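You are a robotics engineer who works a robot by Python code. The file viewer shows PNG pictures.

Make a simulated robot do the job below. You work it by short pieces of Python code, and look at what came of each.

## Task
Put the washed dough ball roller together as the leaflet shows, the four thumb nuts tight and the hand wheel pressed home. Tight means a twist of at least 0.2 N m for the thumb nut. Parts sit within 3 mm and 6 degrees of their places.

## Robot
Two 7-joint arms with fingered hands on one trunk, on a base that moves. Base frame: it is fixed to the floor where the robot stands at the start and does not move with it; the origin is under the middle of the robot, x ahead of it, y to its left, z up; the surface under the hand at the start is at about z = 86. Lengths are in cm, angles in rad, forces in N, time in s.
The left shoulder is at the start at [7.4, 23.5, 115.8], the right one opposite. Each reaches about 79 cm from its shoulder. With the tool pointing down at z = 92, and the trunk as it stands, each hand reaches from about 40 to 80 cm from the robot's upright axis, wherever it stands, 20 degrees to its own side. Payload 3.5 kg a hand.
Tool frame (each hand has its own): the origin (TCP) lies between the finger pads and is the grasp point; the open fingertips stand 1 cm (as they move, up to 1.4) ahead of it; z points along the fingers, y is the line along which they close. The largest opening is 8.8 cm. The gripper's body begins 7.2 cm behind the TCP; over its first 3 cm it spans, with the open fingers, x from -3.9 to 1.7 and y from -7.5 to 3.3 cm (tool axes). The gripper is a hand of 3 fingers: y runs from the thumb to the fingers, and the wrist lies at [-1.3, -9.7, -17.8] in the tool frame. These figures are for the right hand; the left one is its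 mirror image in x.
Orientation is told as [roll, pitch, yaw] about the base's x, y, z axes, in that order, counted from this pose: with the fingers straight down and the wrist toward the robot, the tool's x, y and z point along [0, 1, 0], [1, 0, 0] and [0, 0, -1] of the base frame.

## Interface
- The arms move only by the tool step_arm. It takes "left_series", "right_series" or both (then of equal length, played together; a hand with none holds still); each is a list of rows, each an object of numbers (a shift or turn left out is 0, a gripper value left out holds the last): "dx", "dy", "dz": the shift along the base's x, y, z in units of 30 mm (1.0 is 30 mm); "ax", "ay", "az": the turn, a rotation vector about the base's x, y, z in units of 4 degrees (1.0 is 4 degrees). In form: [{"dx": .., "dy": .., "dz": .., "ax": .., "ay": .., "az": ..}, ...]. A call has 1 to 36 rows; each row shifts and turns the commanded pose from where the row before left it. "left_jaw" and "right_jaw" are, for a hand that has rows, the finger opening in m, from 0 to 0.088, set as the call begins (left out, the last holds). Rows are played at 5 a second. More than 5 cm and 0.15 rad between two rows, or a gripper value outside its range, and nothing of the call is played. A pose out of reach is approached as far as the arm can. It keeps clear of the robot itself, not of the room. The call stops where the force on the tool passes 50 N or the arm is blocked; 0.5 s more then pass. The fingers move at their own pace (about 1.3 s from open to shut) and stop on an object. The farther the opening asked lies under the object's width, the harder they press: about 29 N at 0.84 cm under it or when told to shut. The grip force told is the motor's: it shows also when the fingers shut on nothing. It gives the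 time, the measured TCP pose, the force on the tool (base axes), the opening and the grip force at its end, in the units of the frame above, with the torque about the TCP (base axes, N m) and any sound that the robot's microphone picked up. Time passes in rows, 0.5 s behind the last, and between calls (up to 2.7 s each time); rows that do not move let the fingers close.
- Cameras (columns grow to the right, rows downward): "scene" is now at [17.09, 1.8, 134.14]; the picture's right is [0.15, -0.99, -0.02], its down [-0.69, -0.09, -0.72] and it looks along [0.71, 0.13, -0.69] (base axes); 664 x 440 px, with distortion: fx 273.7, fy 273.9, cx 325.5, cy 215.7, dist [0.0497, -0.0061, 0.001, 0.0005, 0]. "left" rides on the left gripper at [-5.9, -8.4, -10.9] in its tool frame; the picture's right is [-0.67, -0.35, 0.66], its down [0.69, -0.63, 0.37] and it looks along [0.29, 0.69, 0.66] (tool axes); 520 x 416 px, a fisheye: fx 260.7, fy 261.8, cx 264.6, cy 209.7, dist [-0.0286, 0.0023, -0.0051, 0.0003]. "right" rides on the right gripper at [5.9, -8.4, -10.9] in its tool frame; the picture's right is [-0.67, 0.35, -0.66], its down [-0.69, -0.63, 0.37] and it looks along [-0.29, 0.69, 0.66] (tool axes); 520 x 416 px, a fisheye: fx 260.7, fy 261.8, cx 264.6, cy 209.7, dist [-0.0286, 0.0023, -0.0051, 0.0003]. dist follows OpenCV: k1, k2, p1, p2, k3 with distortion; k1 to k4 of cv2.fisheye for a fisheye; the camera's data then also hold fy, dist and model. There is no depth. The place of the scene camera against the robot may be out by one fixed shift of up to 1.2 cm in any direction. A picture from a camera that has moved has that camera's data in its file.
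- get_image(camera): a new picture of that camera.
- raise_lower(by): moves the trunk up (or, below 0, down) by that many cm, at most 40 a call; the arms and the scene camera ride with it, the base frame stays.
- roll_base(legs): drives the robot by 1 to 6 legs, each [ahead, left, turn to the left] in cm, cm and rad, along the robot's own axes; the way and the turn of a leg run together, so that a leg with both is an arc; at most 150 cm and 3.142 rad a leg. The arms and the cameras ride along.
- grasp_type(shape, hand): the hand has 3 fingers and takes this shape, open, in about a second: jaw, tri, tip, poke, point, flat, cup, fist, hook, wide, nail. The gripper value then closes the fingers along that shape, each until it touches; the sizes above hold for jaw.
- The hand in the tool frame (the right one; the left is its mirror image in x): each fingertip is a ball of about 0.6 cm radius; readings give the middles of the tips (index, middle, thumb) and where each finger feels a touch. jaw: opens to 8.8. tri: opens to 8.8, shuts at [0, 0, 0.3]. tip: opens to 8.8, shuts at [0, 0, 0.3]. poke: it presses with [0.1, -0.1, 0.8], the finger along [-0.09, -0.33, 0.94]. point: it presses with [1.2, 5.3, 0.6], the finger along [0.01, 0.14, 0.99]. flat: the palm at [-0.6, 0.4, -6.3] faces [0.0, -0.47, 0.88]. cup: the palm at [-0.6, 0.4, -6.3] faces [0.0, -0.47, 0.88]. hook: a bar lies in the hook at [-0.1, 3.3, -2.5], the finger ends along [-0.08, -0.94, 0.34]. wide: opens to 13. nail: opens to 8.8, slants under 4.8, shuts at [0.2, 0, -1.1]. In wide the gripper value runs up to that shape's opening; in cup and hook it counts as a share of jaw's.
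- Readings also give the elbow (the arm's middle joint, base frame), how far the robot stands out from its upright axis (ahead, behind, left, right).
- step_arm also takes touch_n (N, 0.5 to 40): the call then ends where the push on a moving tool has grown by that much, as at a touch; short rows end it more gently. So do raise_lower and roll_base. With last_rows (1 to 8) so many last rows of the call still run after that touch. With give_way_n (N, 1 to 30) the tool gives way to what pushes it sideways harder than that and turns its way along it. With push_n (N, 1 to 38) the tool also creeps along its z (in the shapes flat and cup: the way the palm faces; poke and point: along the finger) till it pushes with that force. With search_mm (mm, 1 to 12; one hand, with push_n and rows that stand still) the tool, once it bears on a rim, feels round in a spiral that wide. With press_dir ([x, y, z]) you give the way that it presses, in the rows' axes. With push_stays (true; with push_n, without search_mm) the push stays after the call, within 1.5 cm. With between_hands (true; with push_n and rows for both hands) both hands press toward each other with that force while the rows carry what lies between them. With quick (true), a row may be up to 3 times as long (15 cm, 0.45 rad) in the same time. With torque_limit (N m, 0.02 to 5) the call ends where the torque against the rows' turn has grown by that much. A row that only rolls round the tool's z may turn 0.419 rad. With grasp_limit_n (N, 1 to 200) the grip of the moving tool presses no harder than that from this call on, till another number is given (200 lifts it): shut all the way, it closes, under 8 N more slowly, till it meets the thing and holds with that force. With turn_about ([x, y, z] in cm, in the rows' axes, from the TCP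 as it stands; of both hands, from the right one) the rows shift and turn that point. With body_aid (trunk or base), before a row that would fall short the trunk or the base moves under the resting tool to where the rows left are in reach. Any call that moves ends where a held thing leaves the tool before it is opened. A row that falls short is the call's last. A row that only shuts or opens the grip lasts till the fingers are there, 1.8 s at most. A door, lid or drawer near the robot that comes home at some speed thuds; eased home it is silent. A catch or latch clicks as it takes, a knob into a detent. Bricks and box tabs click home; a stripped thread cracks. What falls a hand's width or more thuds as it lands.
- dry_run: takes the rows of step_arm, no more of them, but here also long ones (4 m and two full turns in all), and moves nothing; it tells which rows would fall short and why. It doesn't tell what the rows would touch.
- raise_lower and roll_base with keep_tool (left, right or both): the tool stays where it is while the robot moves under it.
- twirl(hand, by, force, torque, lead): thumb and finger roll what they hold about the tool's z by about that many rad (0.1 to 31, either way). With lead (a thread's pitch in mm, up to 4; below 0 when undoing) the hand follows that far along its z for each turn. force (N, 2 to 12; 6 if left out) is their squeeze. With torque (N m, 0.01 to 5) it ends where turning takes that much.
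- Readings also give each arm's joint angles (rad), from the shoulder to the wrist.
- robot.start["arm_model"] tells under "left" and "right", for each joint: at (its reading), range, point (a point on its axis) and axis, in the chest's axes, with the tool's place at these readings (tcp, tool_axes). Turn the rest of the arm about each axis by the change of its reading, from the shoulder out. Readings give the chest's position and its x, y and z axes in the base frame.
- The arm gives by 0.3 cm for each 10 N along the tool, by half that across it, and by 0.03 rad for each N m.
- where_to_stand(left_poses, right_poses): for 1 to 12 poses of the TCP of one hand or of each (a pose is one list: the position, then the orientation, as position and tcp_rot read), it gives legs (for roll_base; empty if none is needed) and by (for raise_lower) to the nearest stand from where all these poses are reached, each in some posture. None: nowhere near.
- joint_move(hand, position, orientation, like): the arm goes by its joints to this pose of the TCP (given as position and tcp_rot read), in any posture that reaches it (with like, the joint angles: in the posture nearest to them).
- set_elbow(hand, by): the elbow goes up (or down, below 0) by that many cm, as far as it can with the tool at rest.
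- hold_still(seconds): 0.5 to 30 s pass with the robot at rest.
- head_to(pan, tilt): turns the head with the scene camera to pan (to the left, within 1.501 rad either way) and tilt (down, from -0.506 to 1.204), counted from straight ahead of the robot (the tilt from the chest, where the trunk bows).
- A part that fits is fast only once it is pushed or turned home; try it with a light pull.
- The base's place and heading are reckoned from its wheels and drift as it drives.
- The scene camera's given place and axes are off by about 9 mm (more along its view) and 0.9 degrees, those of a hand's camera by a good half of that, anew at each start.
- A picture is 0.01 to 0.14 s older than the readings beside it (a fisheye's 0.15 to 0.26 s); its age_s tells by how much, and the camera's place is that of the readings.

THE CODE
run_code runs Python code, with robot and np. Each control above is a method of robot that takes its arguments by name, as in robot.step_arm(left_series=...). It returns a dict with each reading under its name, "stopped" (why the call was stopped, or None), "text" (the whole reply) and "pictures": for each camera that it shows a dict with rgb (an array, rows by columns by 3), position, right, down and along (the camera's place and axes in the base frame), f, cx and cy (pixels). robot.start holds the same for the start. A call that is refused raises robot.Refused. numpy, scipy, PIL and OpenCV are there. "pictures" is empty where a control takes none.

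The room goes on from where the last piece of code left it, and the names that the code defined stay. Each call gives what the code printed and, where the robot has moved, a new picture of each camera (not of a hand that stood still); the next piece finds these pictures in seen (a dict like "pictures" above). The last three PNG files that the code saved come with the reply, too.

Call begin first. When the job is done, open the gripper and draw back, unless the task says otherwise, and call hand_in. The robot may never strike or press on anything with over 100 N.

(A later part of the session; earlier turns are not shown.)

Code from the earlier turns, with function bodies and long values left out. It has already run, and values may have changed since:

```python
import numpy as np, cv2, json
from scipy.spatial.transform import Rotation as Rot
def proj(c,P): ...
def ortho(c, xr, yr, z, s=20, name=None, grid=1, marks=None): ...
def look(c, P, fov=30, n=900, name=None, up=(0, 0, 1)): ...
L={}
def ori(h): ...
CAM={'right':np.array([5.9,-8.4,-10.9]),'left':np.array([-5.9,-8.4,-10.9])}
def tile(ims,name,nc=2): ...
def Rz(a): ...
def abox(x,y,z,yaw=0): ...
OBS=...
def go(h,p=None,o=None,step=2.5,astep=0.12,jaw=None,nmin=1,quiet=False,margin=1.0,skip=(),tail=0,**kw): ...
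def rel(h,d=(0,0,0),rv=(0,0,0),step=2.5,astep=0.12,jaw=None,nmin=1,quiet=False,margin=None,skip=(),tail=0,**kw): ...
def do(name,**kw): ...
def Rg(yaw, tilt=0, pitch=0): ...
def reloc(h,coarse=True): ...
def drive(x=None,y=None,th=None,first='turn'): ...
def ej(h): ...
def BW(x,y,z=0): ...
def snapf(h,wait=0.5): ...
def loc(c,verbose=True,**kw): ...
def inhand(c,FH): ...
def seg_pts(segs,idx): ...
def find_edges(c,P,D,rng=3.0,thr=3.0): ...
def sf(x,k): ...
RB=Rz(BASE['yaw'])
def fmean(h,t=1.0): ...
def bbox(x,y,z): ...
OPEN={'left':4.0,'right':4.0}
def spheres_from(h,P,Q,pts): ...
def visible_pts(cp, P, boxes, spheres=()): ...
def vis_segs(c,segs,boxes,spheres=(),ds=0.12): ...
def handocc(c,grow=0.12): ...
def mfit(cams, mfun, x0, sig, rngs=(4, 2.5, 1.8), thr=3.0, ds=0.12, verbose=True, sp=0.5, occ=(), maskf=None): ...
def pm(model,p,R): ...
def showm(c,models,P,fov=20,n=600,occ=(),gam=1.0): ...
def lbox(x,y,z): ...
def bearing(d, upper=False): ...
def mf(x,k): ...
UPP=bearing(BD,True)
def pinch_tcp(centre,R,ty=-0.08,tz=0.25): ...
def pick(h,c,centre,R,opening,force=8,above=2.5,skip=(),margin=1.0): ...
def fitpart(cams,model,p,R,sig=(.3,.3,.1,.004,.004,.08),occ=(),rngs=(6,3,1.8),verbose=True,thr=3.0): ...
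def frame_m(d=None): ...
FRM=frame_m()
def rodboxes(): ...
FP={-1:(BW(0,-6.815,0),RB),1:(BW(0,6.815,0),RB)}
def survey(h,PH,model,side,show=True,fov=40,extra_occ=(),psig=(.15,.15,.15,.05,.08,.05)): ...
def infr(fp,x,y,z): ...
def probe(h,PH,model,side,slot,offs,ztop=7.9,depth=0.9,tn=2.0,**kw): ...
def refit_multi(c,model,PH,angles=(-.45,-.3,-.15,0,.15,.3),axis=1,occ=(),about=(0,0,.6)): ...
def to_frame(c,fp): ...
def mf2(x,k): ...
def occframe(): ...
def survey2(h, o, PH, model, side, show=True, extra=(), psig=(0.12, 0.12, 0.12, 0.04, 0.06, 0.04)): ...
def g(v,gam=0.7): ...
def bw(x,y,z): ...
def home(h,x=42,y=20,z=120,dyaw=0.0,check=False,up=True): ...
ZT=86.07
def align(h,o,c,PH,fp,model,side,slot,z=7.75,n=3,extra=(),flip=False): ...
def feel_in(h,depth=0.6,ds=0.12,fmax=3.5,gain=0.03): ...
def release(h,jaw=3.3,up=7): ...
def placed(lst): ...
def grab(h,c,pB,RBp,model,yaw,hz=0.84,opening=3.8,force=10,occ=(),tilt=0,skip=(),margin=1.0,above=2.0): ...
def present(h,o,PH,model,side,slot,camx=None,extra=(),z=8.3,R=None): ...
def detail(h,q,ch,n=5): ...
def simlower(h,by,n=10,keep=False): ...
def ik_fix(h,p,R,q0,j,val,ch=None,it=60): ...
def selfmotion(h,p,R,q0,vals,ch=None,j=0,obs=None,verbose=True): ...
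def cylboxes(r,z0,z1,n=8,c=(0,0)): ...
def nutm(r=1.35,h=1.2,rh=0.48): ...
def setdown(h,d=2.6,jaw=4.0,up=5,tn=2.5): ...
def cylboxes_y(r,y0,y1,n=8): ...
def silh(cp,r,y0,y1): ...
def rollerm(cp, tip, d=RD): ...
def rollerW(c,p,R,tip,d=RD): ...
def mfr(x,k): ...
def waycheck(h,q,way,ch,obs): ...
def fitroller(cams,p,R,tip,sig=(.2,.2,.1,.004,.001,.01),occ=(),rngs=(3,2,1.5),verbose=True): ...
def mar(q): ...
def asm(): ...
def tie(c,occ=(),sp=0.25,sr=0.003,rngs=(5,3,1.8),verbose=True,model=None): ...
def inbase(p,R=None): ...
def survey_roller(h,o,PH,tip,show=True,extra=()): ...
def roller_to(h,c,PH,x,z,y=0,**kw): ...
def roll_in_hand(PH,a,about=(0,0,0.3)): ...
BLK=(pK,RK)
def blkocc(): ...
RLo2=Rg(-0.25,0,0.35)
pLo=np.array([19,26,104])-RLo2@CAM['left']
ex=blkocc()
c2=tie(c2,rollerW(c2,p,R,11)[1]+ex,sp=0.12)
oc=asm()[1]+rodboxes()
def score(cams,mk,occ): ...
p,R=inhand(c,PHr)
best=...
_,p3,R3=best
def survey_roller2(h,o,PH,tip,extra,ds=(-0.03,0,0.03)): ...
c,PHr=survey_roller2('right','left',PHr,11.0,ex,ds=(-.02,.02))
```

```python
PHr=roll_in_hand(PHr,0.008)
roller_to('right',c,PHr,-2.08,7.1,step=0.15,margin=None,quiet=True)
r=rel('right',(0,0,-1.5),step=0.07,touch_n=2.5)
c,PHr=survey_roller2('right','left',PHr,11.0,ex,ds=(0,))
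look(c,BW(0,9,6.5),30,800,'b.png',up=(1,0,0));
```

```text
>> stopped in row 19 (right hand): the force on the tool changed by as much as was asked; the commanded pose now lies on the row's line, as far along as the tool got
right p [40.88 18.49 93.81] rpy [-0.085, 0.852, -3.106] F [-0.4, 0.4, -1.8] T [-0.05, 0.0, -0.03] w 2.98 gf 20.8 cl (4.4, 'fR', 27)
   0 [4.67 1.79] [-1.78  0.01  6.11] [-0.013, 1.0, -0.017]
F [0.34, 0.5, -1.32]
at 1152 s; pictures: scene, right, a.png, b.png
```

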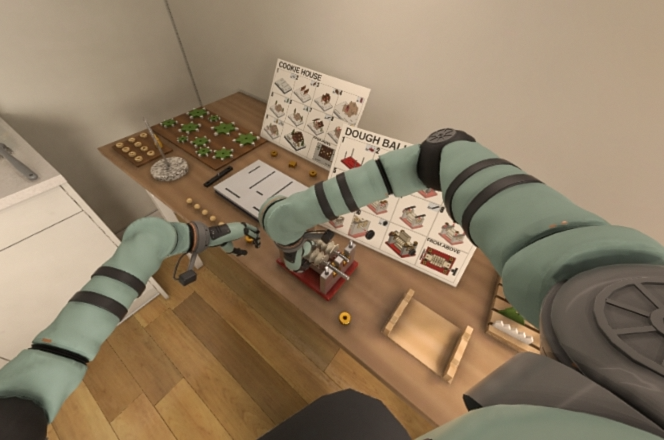

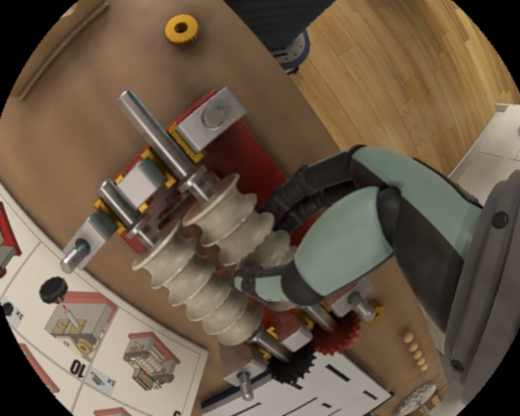

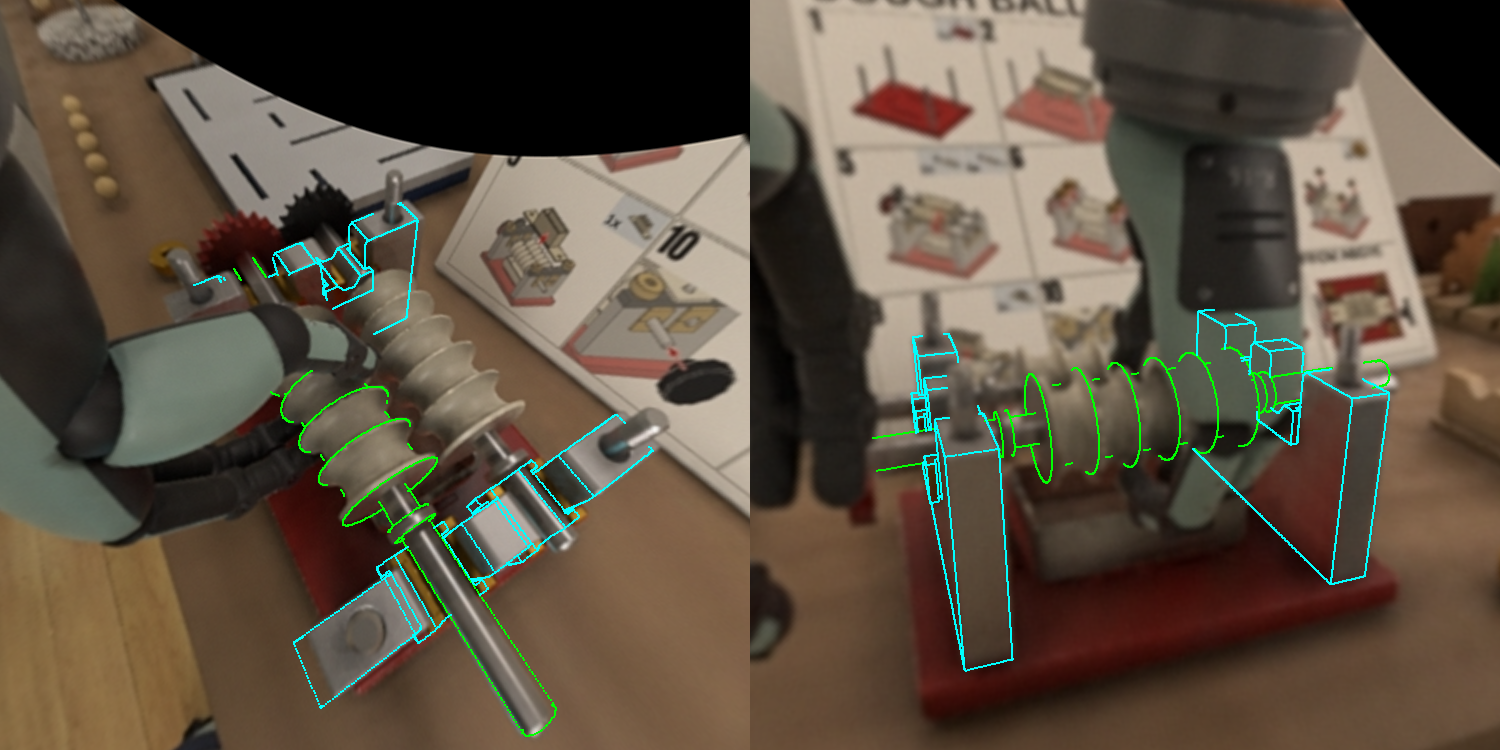

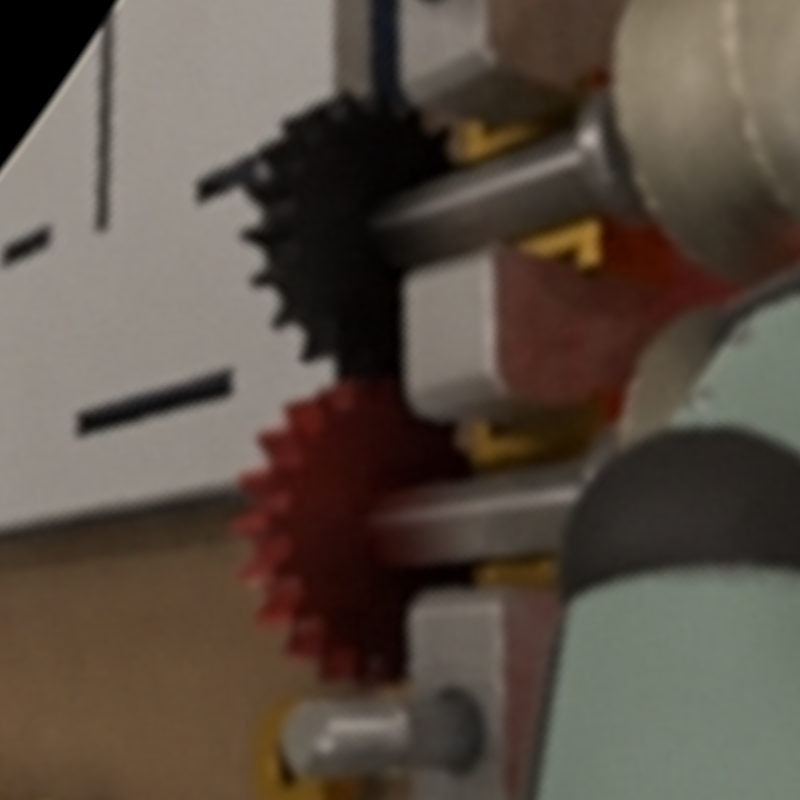

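```python
for i in range(3):
    f=fmean('right'); print(f)
    if f[2]>-0.7: break
    rel('right',(0,0,-0.04),quiet=True)
rel('right',jaw=4.6,nmin=6); OPEN['right']=4.6
print(L['right_fingertips'],L.get('right_touch'))
zt=ori('right')[:,2]
r=rel('right',-3.5*zt,step=0.25,touch_n=3)
if not r['stopped']: rel('right',(0,0,6),step=1,touch_n=4)
c=tie(snapf('right'),ex); c2=tie(loc(snapf('left',0),verbose=False),ex,sp=.12)
oc=asm()[1]+rodboxes()
pR,RR=fitroller([c,c2],BW(-2.0,0,5.98),RB,11.0,sig=(.12,.12,.12,.02,.001,.02),occ=oc); print(inbase(pR,RR))
tile([showm(k,[rollerW(k,pR,RR,11.0),rollerW(k,*BLK,8.1)],BW(0,0,6),f,750,occ=oc) for k,f in((c,70),(c2,50))],'a.png')
```

```text
[ 0.21  0.46 -1.4 ]
[-0.35  0.41 -1.57]
[ 0.15  0.41 -1.3 ]
right p [40.88 18.51 93.83] rpy [-0.084, 0.851, -3.106] F [-0.05, -0.02, -0.12] T [-0.03, 0.03, 0.0] w 4.6 gf 0.0 cl (4.5, 'fR', 27)
[[0.78, 2.95, 0.23], [-0.62, 2.91, 0.32], [0.05, -3.0, 0.32]] None
right p [38.19 18.04 95.87] rpy [-0.084, 0.851, -3.106] F [0.3, 0.3, 0.0] T [0.04, 0.02, 0.02] w 4.6 gf 0.0 cl (5.0, 'fR', 27)
right p [ 38.09  18.19 101.74] rpy [-0.084, 0.851, -3.106] F [-0.6, -0.3, -0.2] T [-0.01, 0.01, 0.01] w 4.6 gf 0.1 cl (6.2, 'NR', 29)
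mfit n 449 of 486 med|r| 0.36 x [0.22, 0.166, -0.031, 0.001, -0.0, -0.001]
mfit n 475 of 566 med|r| 0.49 x [0.016, -0.038, -0.05, -0.001, -0.0, -0.0]
mfit n 634 of 750 med|r| 0.55 x [-0.061, 0.066, 0.06, -0.007, -0.0, -0.003]
(array([-2.06,  0.07,  6.04]), [-0.007, -0.0, -0.003])
at 1165 s; pictures: scene, right, a.png
```

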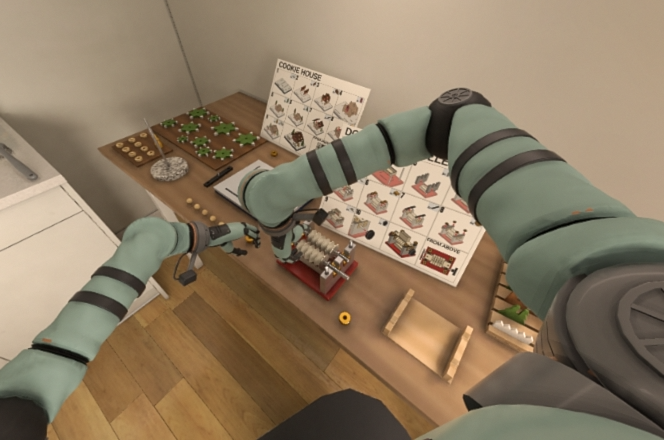

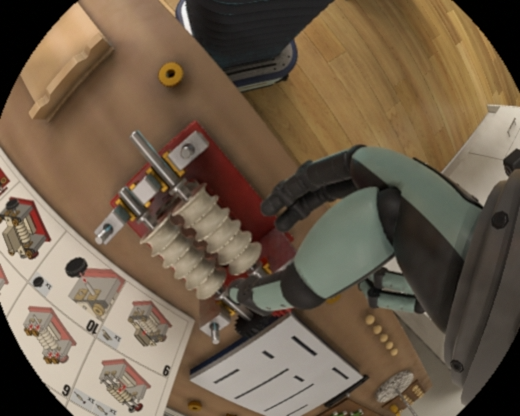

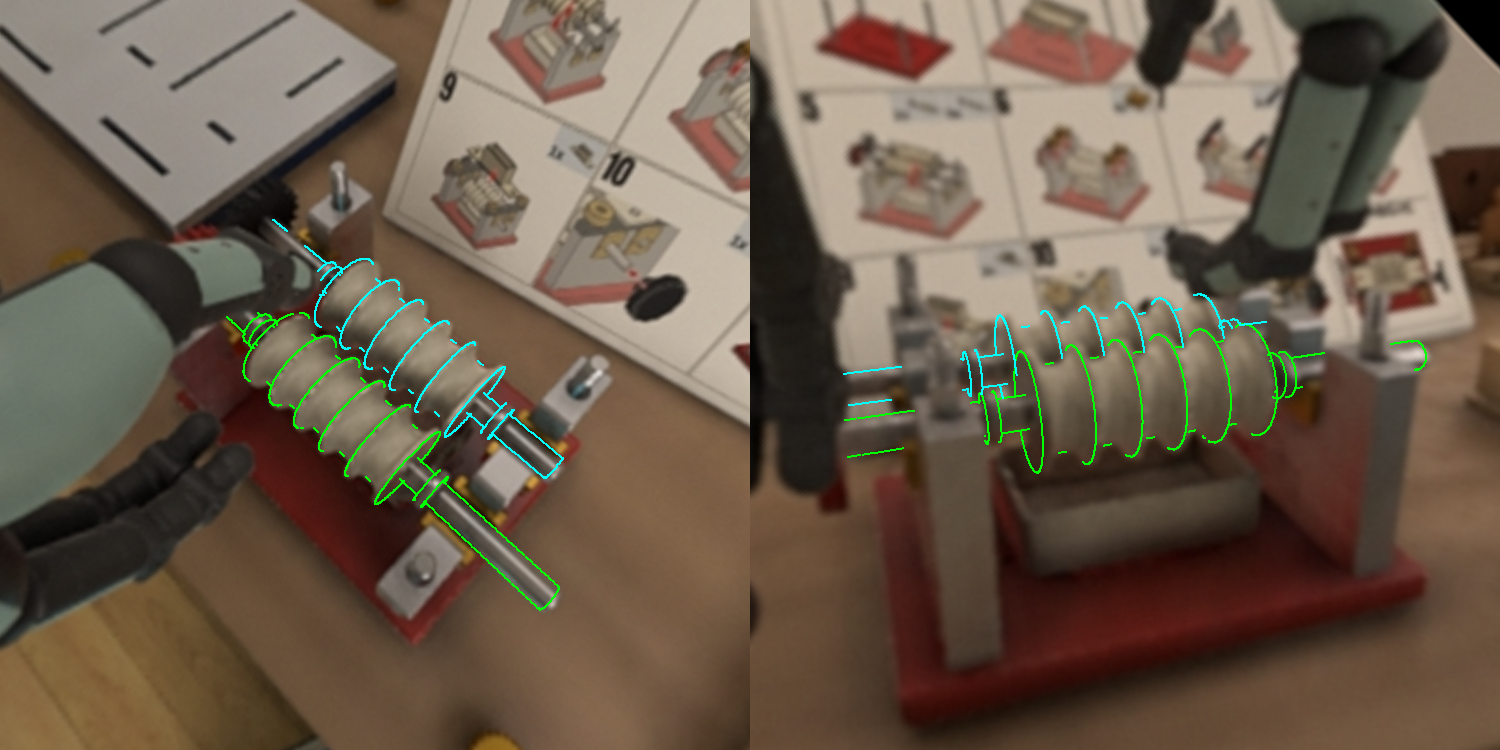

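```python
RED=(pR,RR)
ROLLB=pm(rollerm(np.array([0,0,20.]),8.1),*BLK)[1]+pm(rollerm(np.array([0,0,20.]),11.0),*RED)[1]
go('left',pLo+[-8,3,12],RLo2,quiet=True); home('left',x=45,z=118)
go('right',(40,18,108),Rg(2.6,0,-0.3),quiet=True); home('right',x=45,z=118)
OBS['mrollers']=bbox((-4,4),(-4,4),(4,8)); OBS['gears']=bbox((-4.2,4.2),(9.5,10.6),(3.8,8.2)); OBS['rollers']=abox((38.5,51),(-20,-4.8),(86,89.8))
drive(0,60,0.0); drive(5,61,-1.0); do('head_to',pan=0.6,tilt=0.8); reloc('left')
go('left',(47,32,100),Rg(-1.57,0,0.35)); c=loc(snapf('left'))
look(c,BW(0,10,6),30,900,'a.png');
```

```text
left p [  3.82  33.5  117.97] rpy [0.0, -0.005, 1.187] F [-0.3, 0.0, -0.3] T [-0.02, 0.0, -0.01] w 1.97 gf 0.1 cl (39.6, 'NL', 29)
   q [1.133, 1.178, -0.857, 2.187, 1.597, -1.817, 1.766] elbow [-29.53  23.01 130.73]
right p [ 41.12  18.53 117.9 ] rpy [0.006, -0.002, 1.194] F [0.2, -0.2, -0.5] T [-0.01, -0.01, -0.01] w 4.6 gf 0.0 cl (20.9, 'gusL', 29)
   q [1.555, 1.339, -1.398, 2.206, 1.534, -1.431, 1.754] elbow [ 56.98 -13.46 139.5 ]
base [-2.07 58.56  0.02] gap 16.0 None
base [ 5.34 61.23 -1.  ] gap 3.9 None
reloc left n 120 rms 0.24 [ 0.14 -1.51 -0.04] [ 0.18  0.01 -1.19]
W [-0.7251, 0.3075, -0.0402] base [ 5.91 60.35 -1.02]
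left p [ 46.6   31.86 100.42] rpy [0.007, -0.356, -1.571] F [0.2, 0.5, -0.5] T [0.02, 0.01, -0.02] w 1.97 gf 0.1 cl (5.3, 'gears', 29)
locate n 15 rms 0.24 dp [-0.11  0.01  0.1 ] dr(deg) [ 0.08  0.1  -0.1 ]
at 1195 s; pictures: scene, right, left, a.png
```

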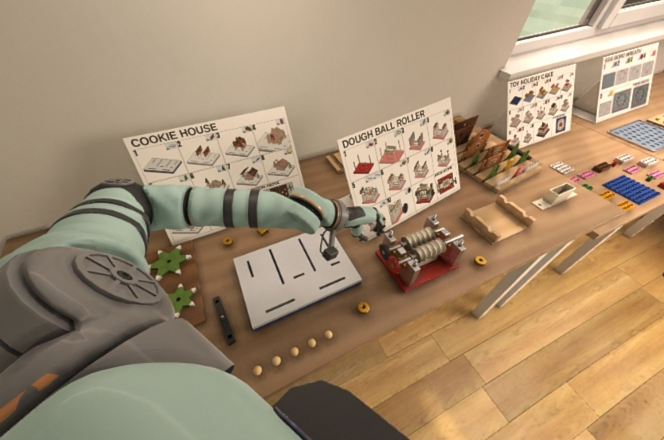

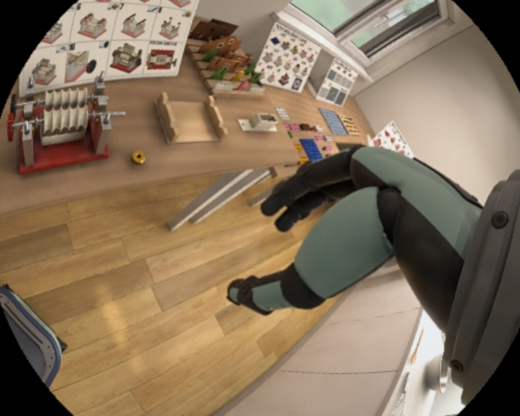

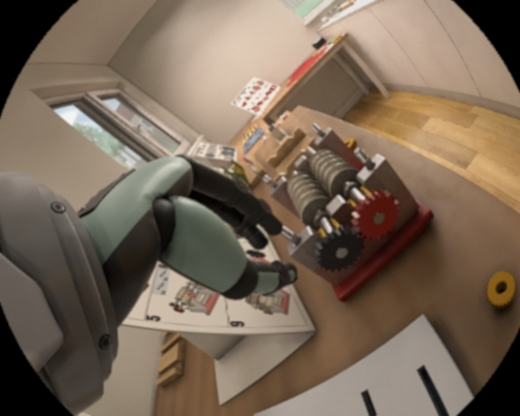

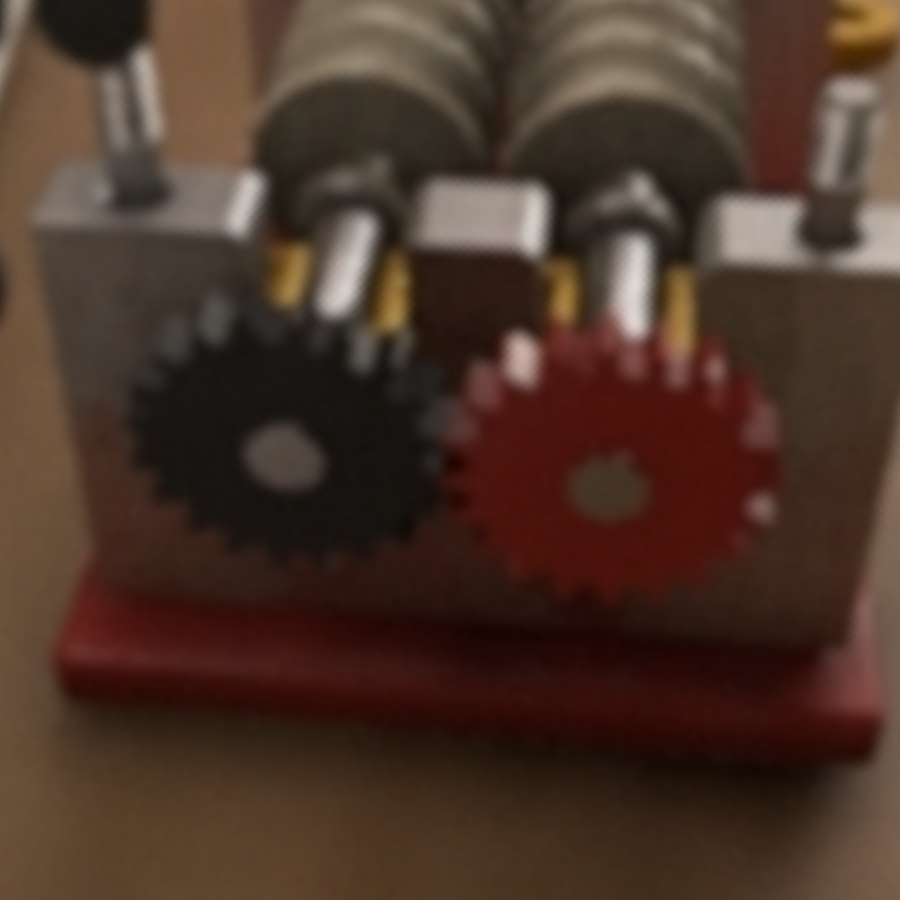

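```python
OPEN['left']=3.8
go('left',(52,42,104),Rg(-1.3),jaw=3.8,quiet=True); go('left',(69,54.5,96),Rg(-1.0)); ej('left')
c1=snapf('left')
ortho(c1,(63,76),(40,67),ZT+1.3,s=40,name='a.png');
```

```text
left p [69.09 54.61 95.83] rpy [-0.001, -0.003, -0.998] F [-0.5, -0.2, 0.3] T [-0.01, -0.01, -0.01] w 3.67 gf 0.0 cl (8.2, 'board', 30)
   q [0.276, 1.651, -0.911, 1.754, 1.126, -0.351, 0.761] elbow [ 54.83  83.95 131.43]
at 1199 s; pictures: scene, left, a.png
```

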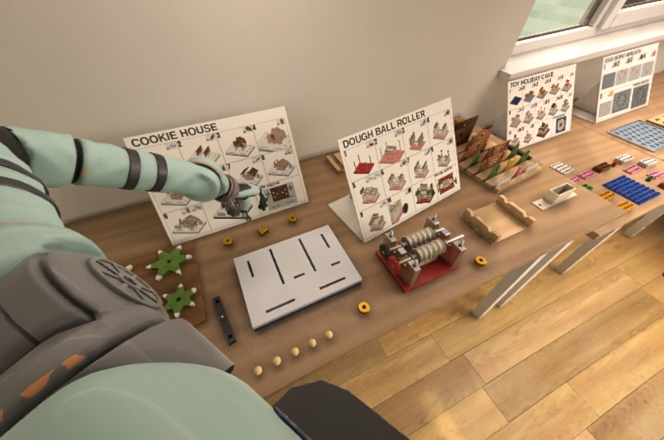

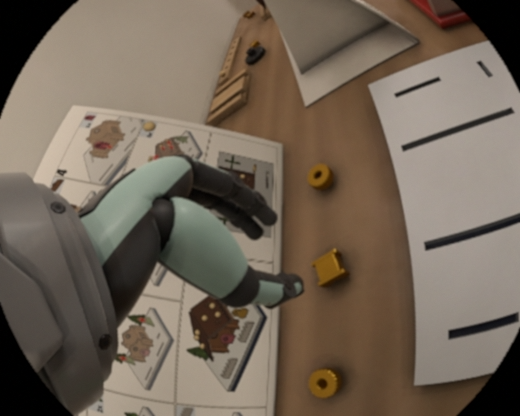

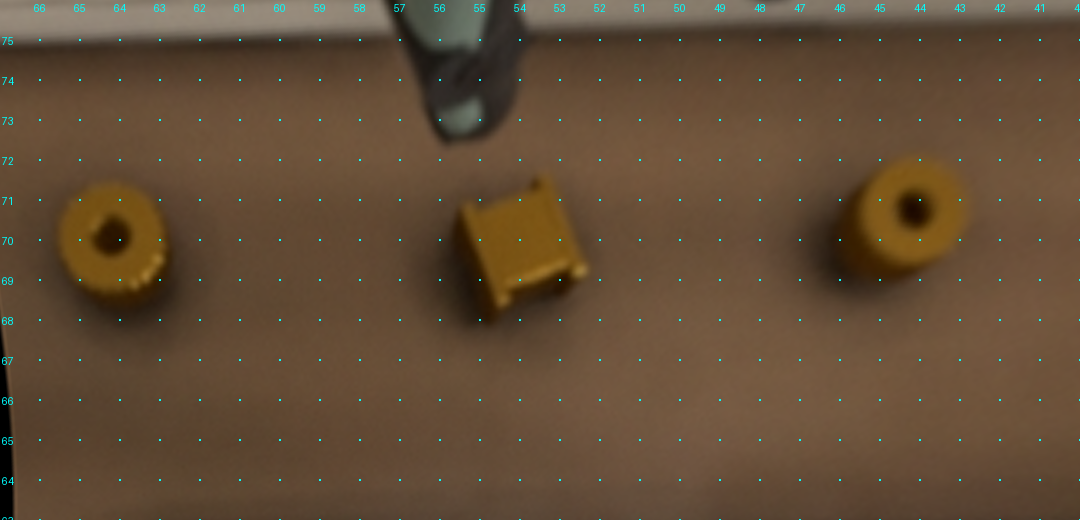

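```python
go('left',(69.9,54,90.8),Rg(-1.2),step=1.2); ej('left')
c2=snapf('left')
pB,RBp=fitpart([c1,c2],UPP,np.array([69.95,53.9,ZT]),Rz(-1.21+np.pi/2),rngs=(6,4,2.5,1.8),thr=2)
print(pB,Rot.from_matrix(RBp).as_rotvec())
tile([showm(k,[pm(UPP,pB,RBp)],pB,22,700,gam=0.8) for k in(c1,c2)],'b.png')
yawB=Rot.from_matrix(RBp).as_rotvec()[2]-np.pi/2
PHl=grab('left',c2,pB,RBp,UPP,yawB,hz=1.05)
rel('left',(0,0,3),step=0.5)
```

```text
left p [69.97 54.06 90.7 ] rpy [0.0, 0.002, -1.202] F [0.0, -0.6, 0.2] T [-0.03, 0.04, 0.01] w 3.67 gf 0.1 cl (5.4, 'board', 30)
   q [0.398, 1.522, -1.087, 1.532, 1.866, -0.237, -0.239] elbow [ 55.84  81.82 127.66]
mfit n 356 of 375 med|r| 0.36 x [-0.024, 0.052, 0.053, 0.0, -0.0, 0.011]
[69.91 53.94 86.12] [ 0.   -0.    0.37]
left p [69.91 53.87 87.37] rpy [0.0, 0.002, -1.202] F [0.0, -0.1, 0.1] T [0.02, 0.01, 0.03] w 3.67 gf 0.2 cl (4.4, 'board', 28)
left p [69.95 53.86 87.37] rpy [0.0, 0.002, -1.202] F [-0.14, -0.33, 0.07] T [-0.02, 0.02, 0.0] w 1.74 gf 10.3 cl (4.5, 'board', 28)
   tips [[-0.81, 1.29, 0.4], [0.84, 1.33, 0.26], [-0.05, -1.79, 0.25]] ['left_touch: [[-0.66, 0.88, 0.41], [0.71, 0.98, 0.28], [0.03, -1.42, 0.22]]']
mfit n 68 of 114 med|r| 0.54 x [0.049, 0.044, -0.0, 0.0, -0.002, -0.027]
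PH [ 0.06 -0.13  1.28]
left p [70.16 53.97 90.19] rpy [0.002, 0.002, -1.2] F [0.0, -0.1, -0.5] T [0.01, -0.02, 0.01] w 1.73 gf 9.7 cl (5.1, 'board', 30)
at 1208 s; pictures: scene, left, b.png, a.png
```

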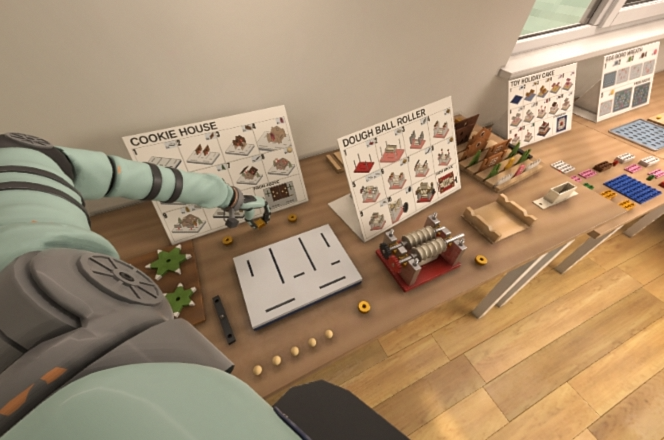

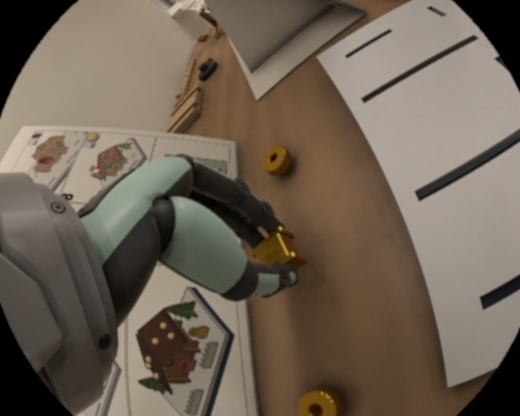

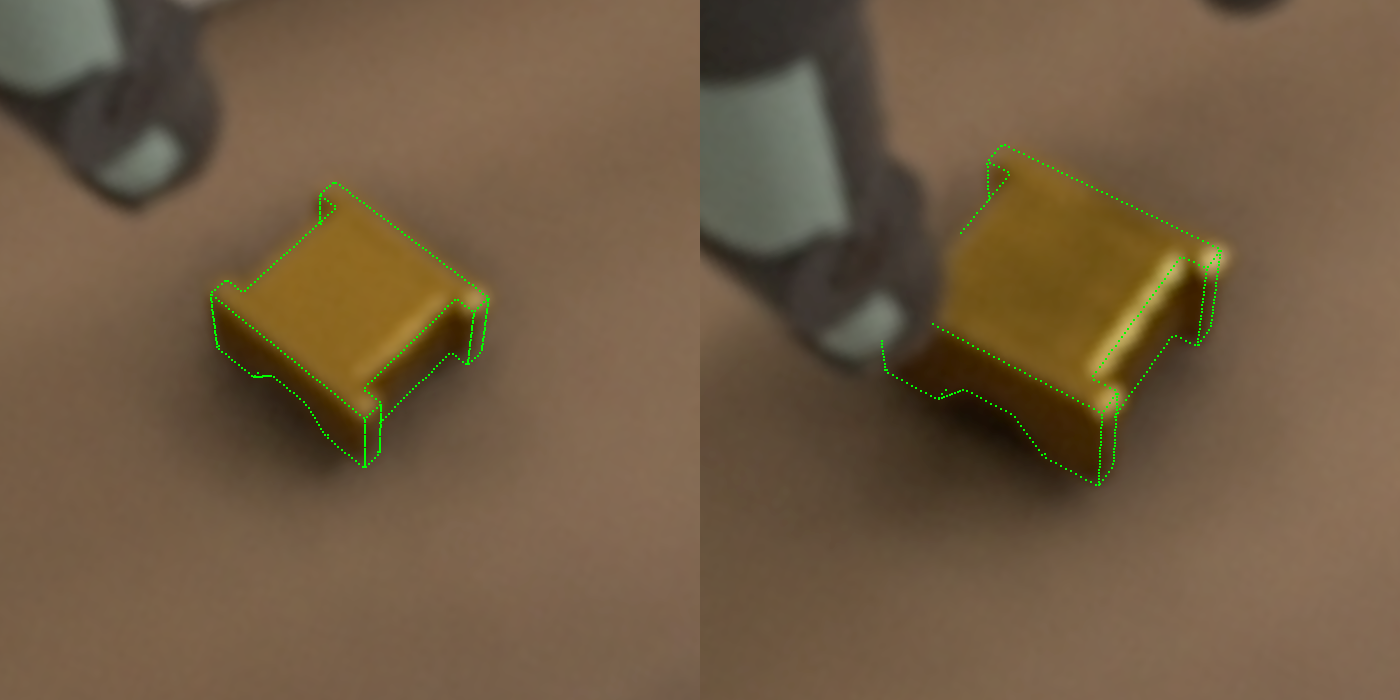

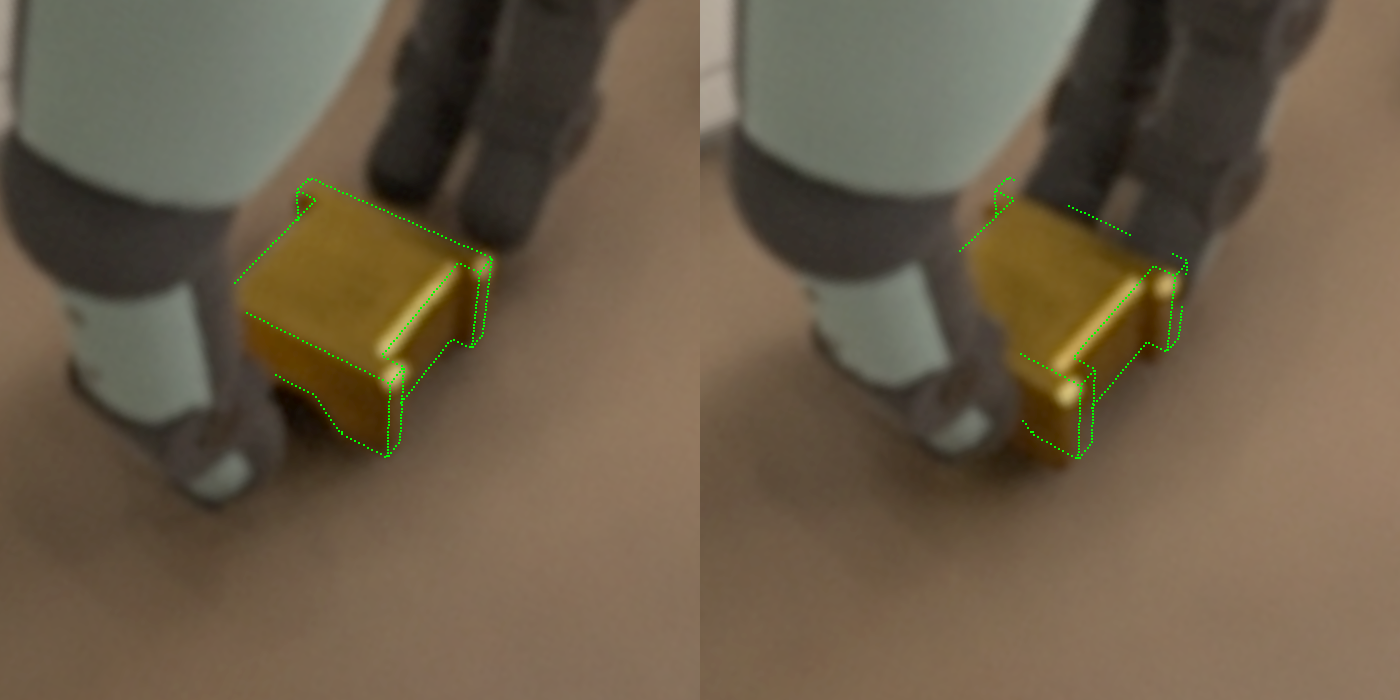

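```python
def refit_y(c,model,PH,dys=(-0.35,-0.2,0),sig=(.1,.1,.03,.03,.03,.04),occ=()):
    best=None
    for dy in dys:
        p,R=fitpart([c],model,*inhand(c,(PH[0]+[0,dy,0],PH[1])),sig=sig,rngs=(3,2,1.8),verbose=False,thr=2,occ=occ)
        s=score([c],lambda k:pm(model,p,R),occ)[0]
        if best is None or s>best[0]: best=(s,p,R)
    P=(c['R'].T@(best[1]-c['tcp']),c['R'].T@best[2]); print('refit',best[0],P[0]); return P
c=snapf('left'); PHl=refit_y(c,UPP,PHl)
showm(c,[pm(UPP,*inhand(c,PHl))],inhand(c,PHl)[0],25,700,gam=.7).save('b.png')
go('left',(68,53,98),Rg(-1.2),quiet=True); go('left',(52,40,106),Rg(-1.4),quiet=True)
def extraF(side): 
    p,R=FP[side]; return [(R.T@(b[0]-p),R.T@b[1],b[2]) for b in ROLLB]
c,PHl,fp=present('left','right',PHl,UPP,1,2.0,extra=extraF(1),z=8.6)
```

```text
refit 5.82 [ 0.08 -0.39  1.28]
right p [34.09 17.69 94.45] rpy [0.01, -0.253, -0.102] F [0.0, -0.1, -0.2] T [0.04, 0.03, -0.01] w 1.83 gf 0.1 cl (1.2, 'mrollers', 29)
left p [44.71 24.58 97.27] rpy [-0.024, 0.003, -1.511] F [-0.7, 0.1, -0.4] T [-0.02, -0.02, 0.01] w 1.78 gf 9.7 cl (1.5, 'mrollers', 29)
   part in frame [ 1.95 -0.02  8.43] [0.025, -0.015, 0.016] PH [ 0.1  -0.34  1.35] F [0.1, -0.19, -0.96]
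at 1224 s; pictures: scene, right, left, b.png, a.png
```

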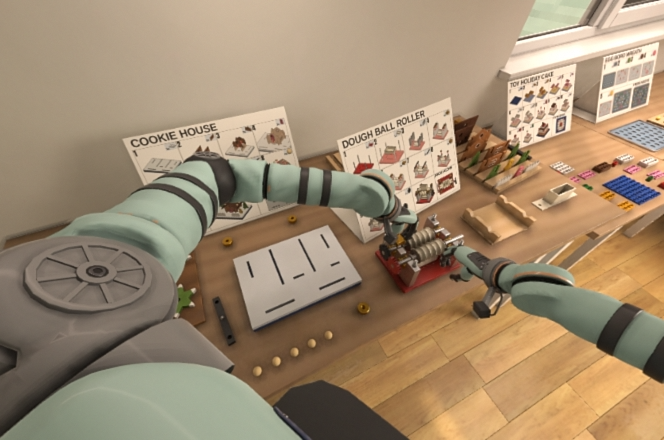

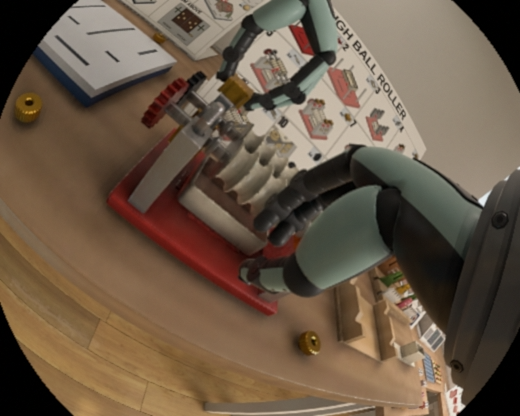

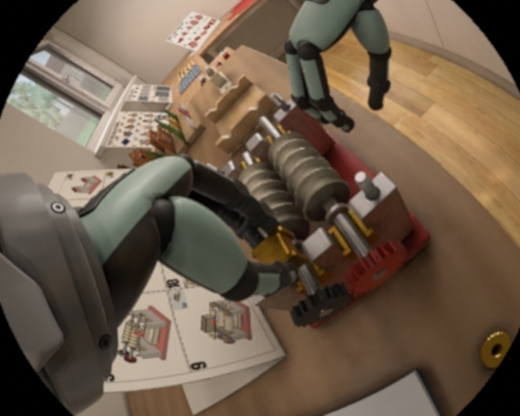

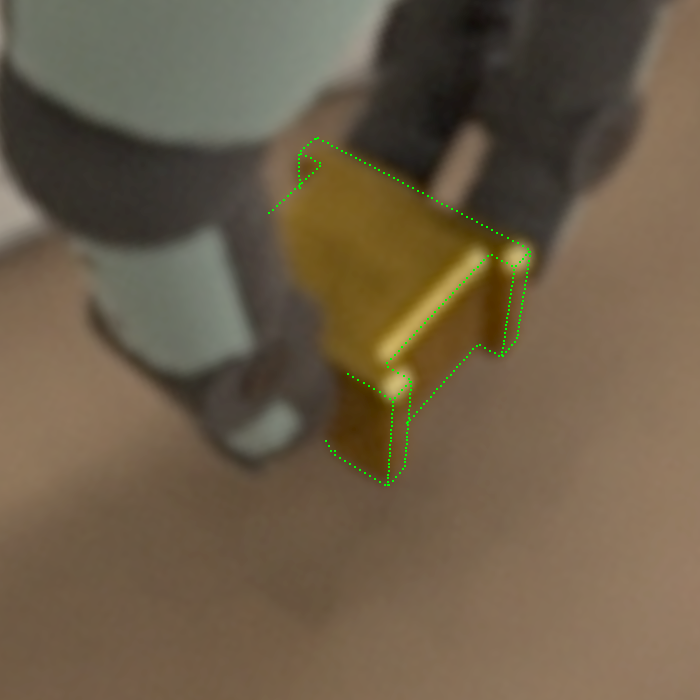

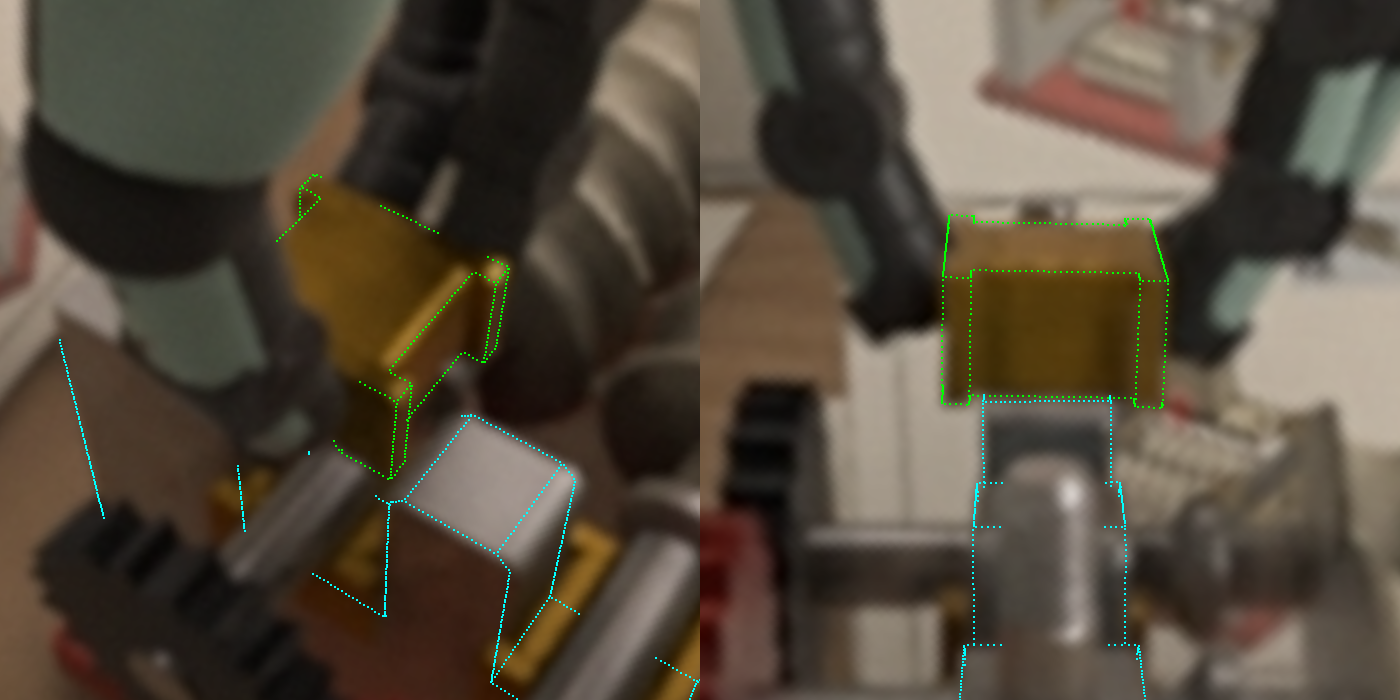

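```python
eF=extraF(1)
c,PHl,fp=align('left','right',c,PHl,fp,UPP,1,2.03,n=2,extra=eF)
ok=feel_in('left')
if ok: r=rel('left',(0,0,-0.55),step=0.06,touch_n=2.5)
c,PHl,fp=survey2('left','right',PHl,UPP,1,extra=eF)
```

```text
part in frame [2.01 0.   7.87] [0.01, -0.005, -0.029] PH [ 0.13 -0.35  1.29] F [-0.01, -0.19, -0.65]
  d 0.12 dF [-0.22  0.01 -0.04]
  d 0.24 dF [-0.01  0.32 -0.28]
  d 0.36 dF [0.1  0.39 0.15]
  d 0.48 dF [ 0.19  0.77 -0.06]
  d 0.60 dF [1.54 0.16 1.09]
left p [44.94 24.69 95.46] rpy [-0.04, -0.022, -1.528] F [-0.1, -1.2, -0.4] T [-0.03, 0.03, -0.02] w 1.8 gf 10.0 cl (-0.4, 'gears', 30)
   part in frame [2.03 0.03 6.64] [-0.01, 0.016, -0.013] PH [ 0.02 -0.34  1.33] F [-0.36, -0.58, -0.61]
at 1240 s; pictures: scene, left, a.png
```

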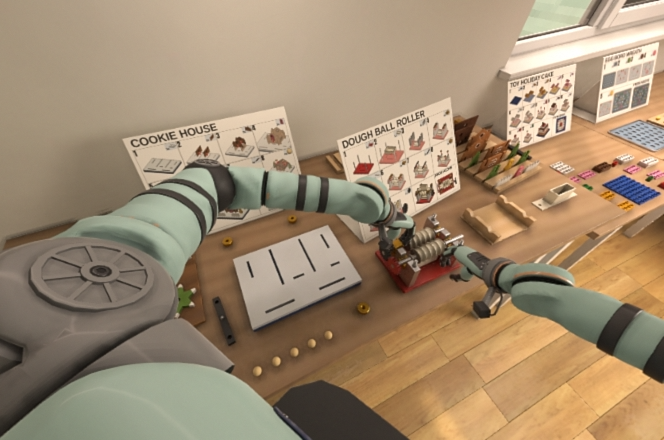

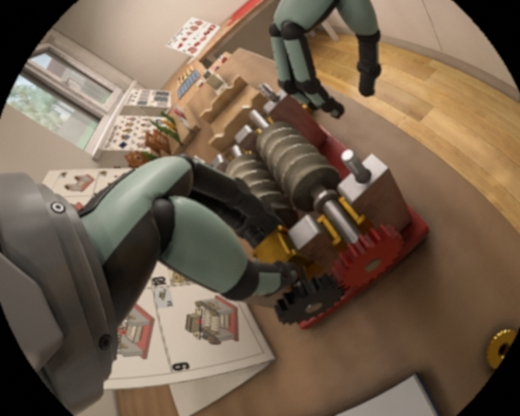

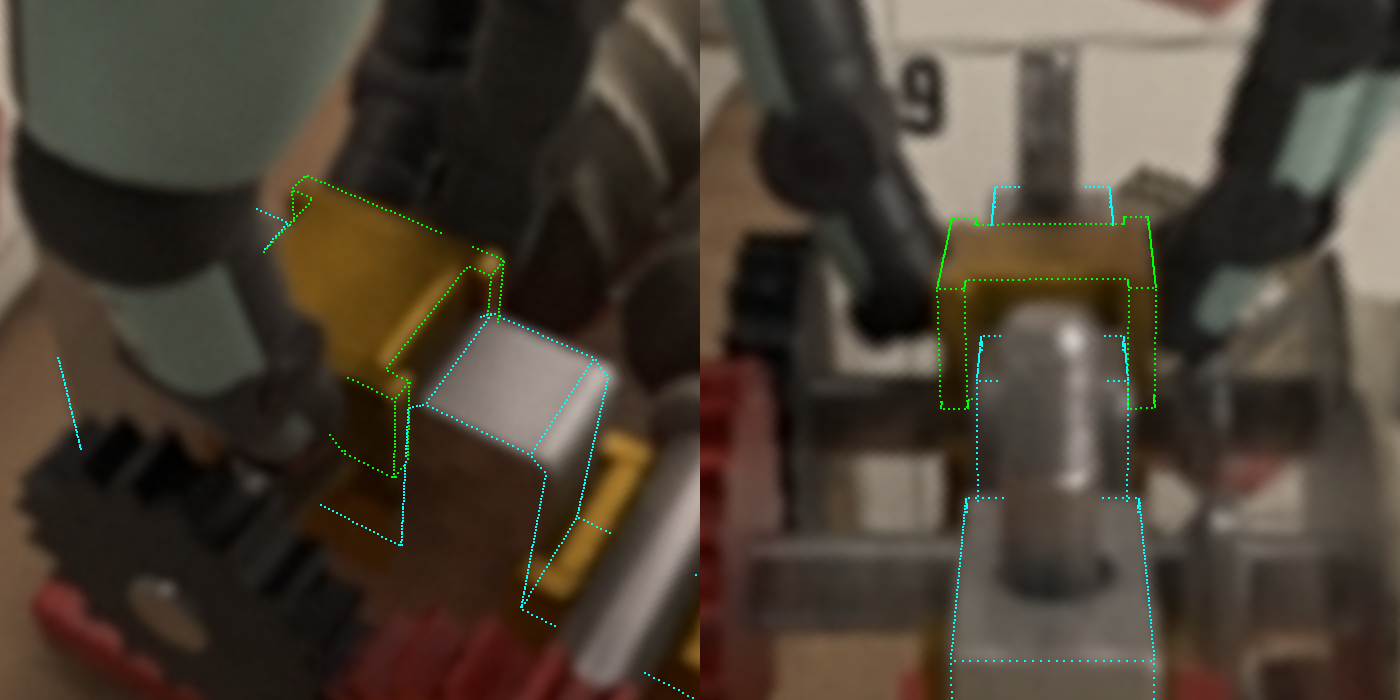

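```python
r=rel('left',(0,0,-0.15),step=0.05,touch_n=2.5)
release('left',jaw=2.85,up=5)
def check_half(h,o,model,side,slot,z,extra):
    c=loc(snapf(h),verbose=False); c2=loc(snapf(o,0),verbose=False)
    p0,Q0=infr(FP[side],slot,0,z),FP[side][1]; oc=pm(model,p0,Q0)[1]+rodboxes()+ROLLB
    f1=fitpart([c],FRM,*FP[side],sig=(.15,.15,.08,.004,.004,.015),occ=oc,rngs=(4,2.5,1.8),verbose=False)
    f2=fitpart([c2],FRM,*f1,sig=(.1,.1,.08,.003,.003,.01),occ=oc,rngs=(3,2,1.8),verbose=False)
    a=to_frame(c,f1); b=to_frame(c2,f2); oc=occframe()+list(extra)
    p,Q=fitpart([a,b],model,np.array([slot,0,z]),np.eye(3),sig=(.1,.1,.15,.03,.03,.03),occ=oc,rngs=(3,2.5,1.8),verbose=False)
    print('seated at',p,np.round(Rot.from_matrix(Q).as_rotvec(),3).tolist())
    m=pm(model,p,Q); tile([showm(a,[m,FRM],p+[0,0,.7],26,700,occ=oc),showm(b,[m,FRM],p+[0,0,.7],20,700,occ=oc)],'a.png')
check_half('left','right',UPP,1,2.04,6.02,eF)
```

```text
left p [44.93 24.67 95.41] rpy [-0.038, -0.022, -1.528] F [-0.9, 0.5, -0.1] T [-0.02, 0.0, 0.01] w 1.8 gf 10.0 cl (-0.5, 'gears', 30)
left p [ 45.02  24.68 100.37] rpy [-0.038, -0.019, -1.528] F [-0.2, 0.1, 0.2] T [-0.02, 0.0, 0.04] w 2.82 gf 0.1 cl (3.9, 'FL', 29)
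seated at [2.03 0.   6.12] [-0.014, -0.005, 0.013]
at 1246 s; pictures: scene, left, a.png
```

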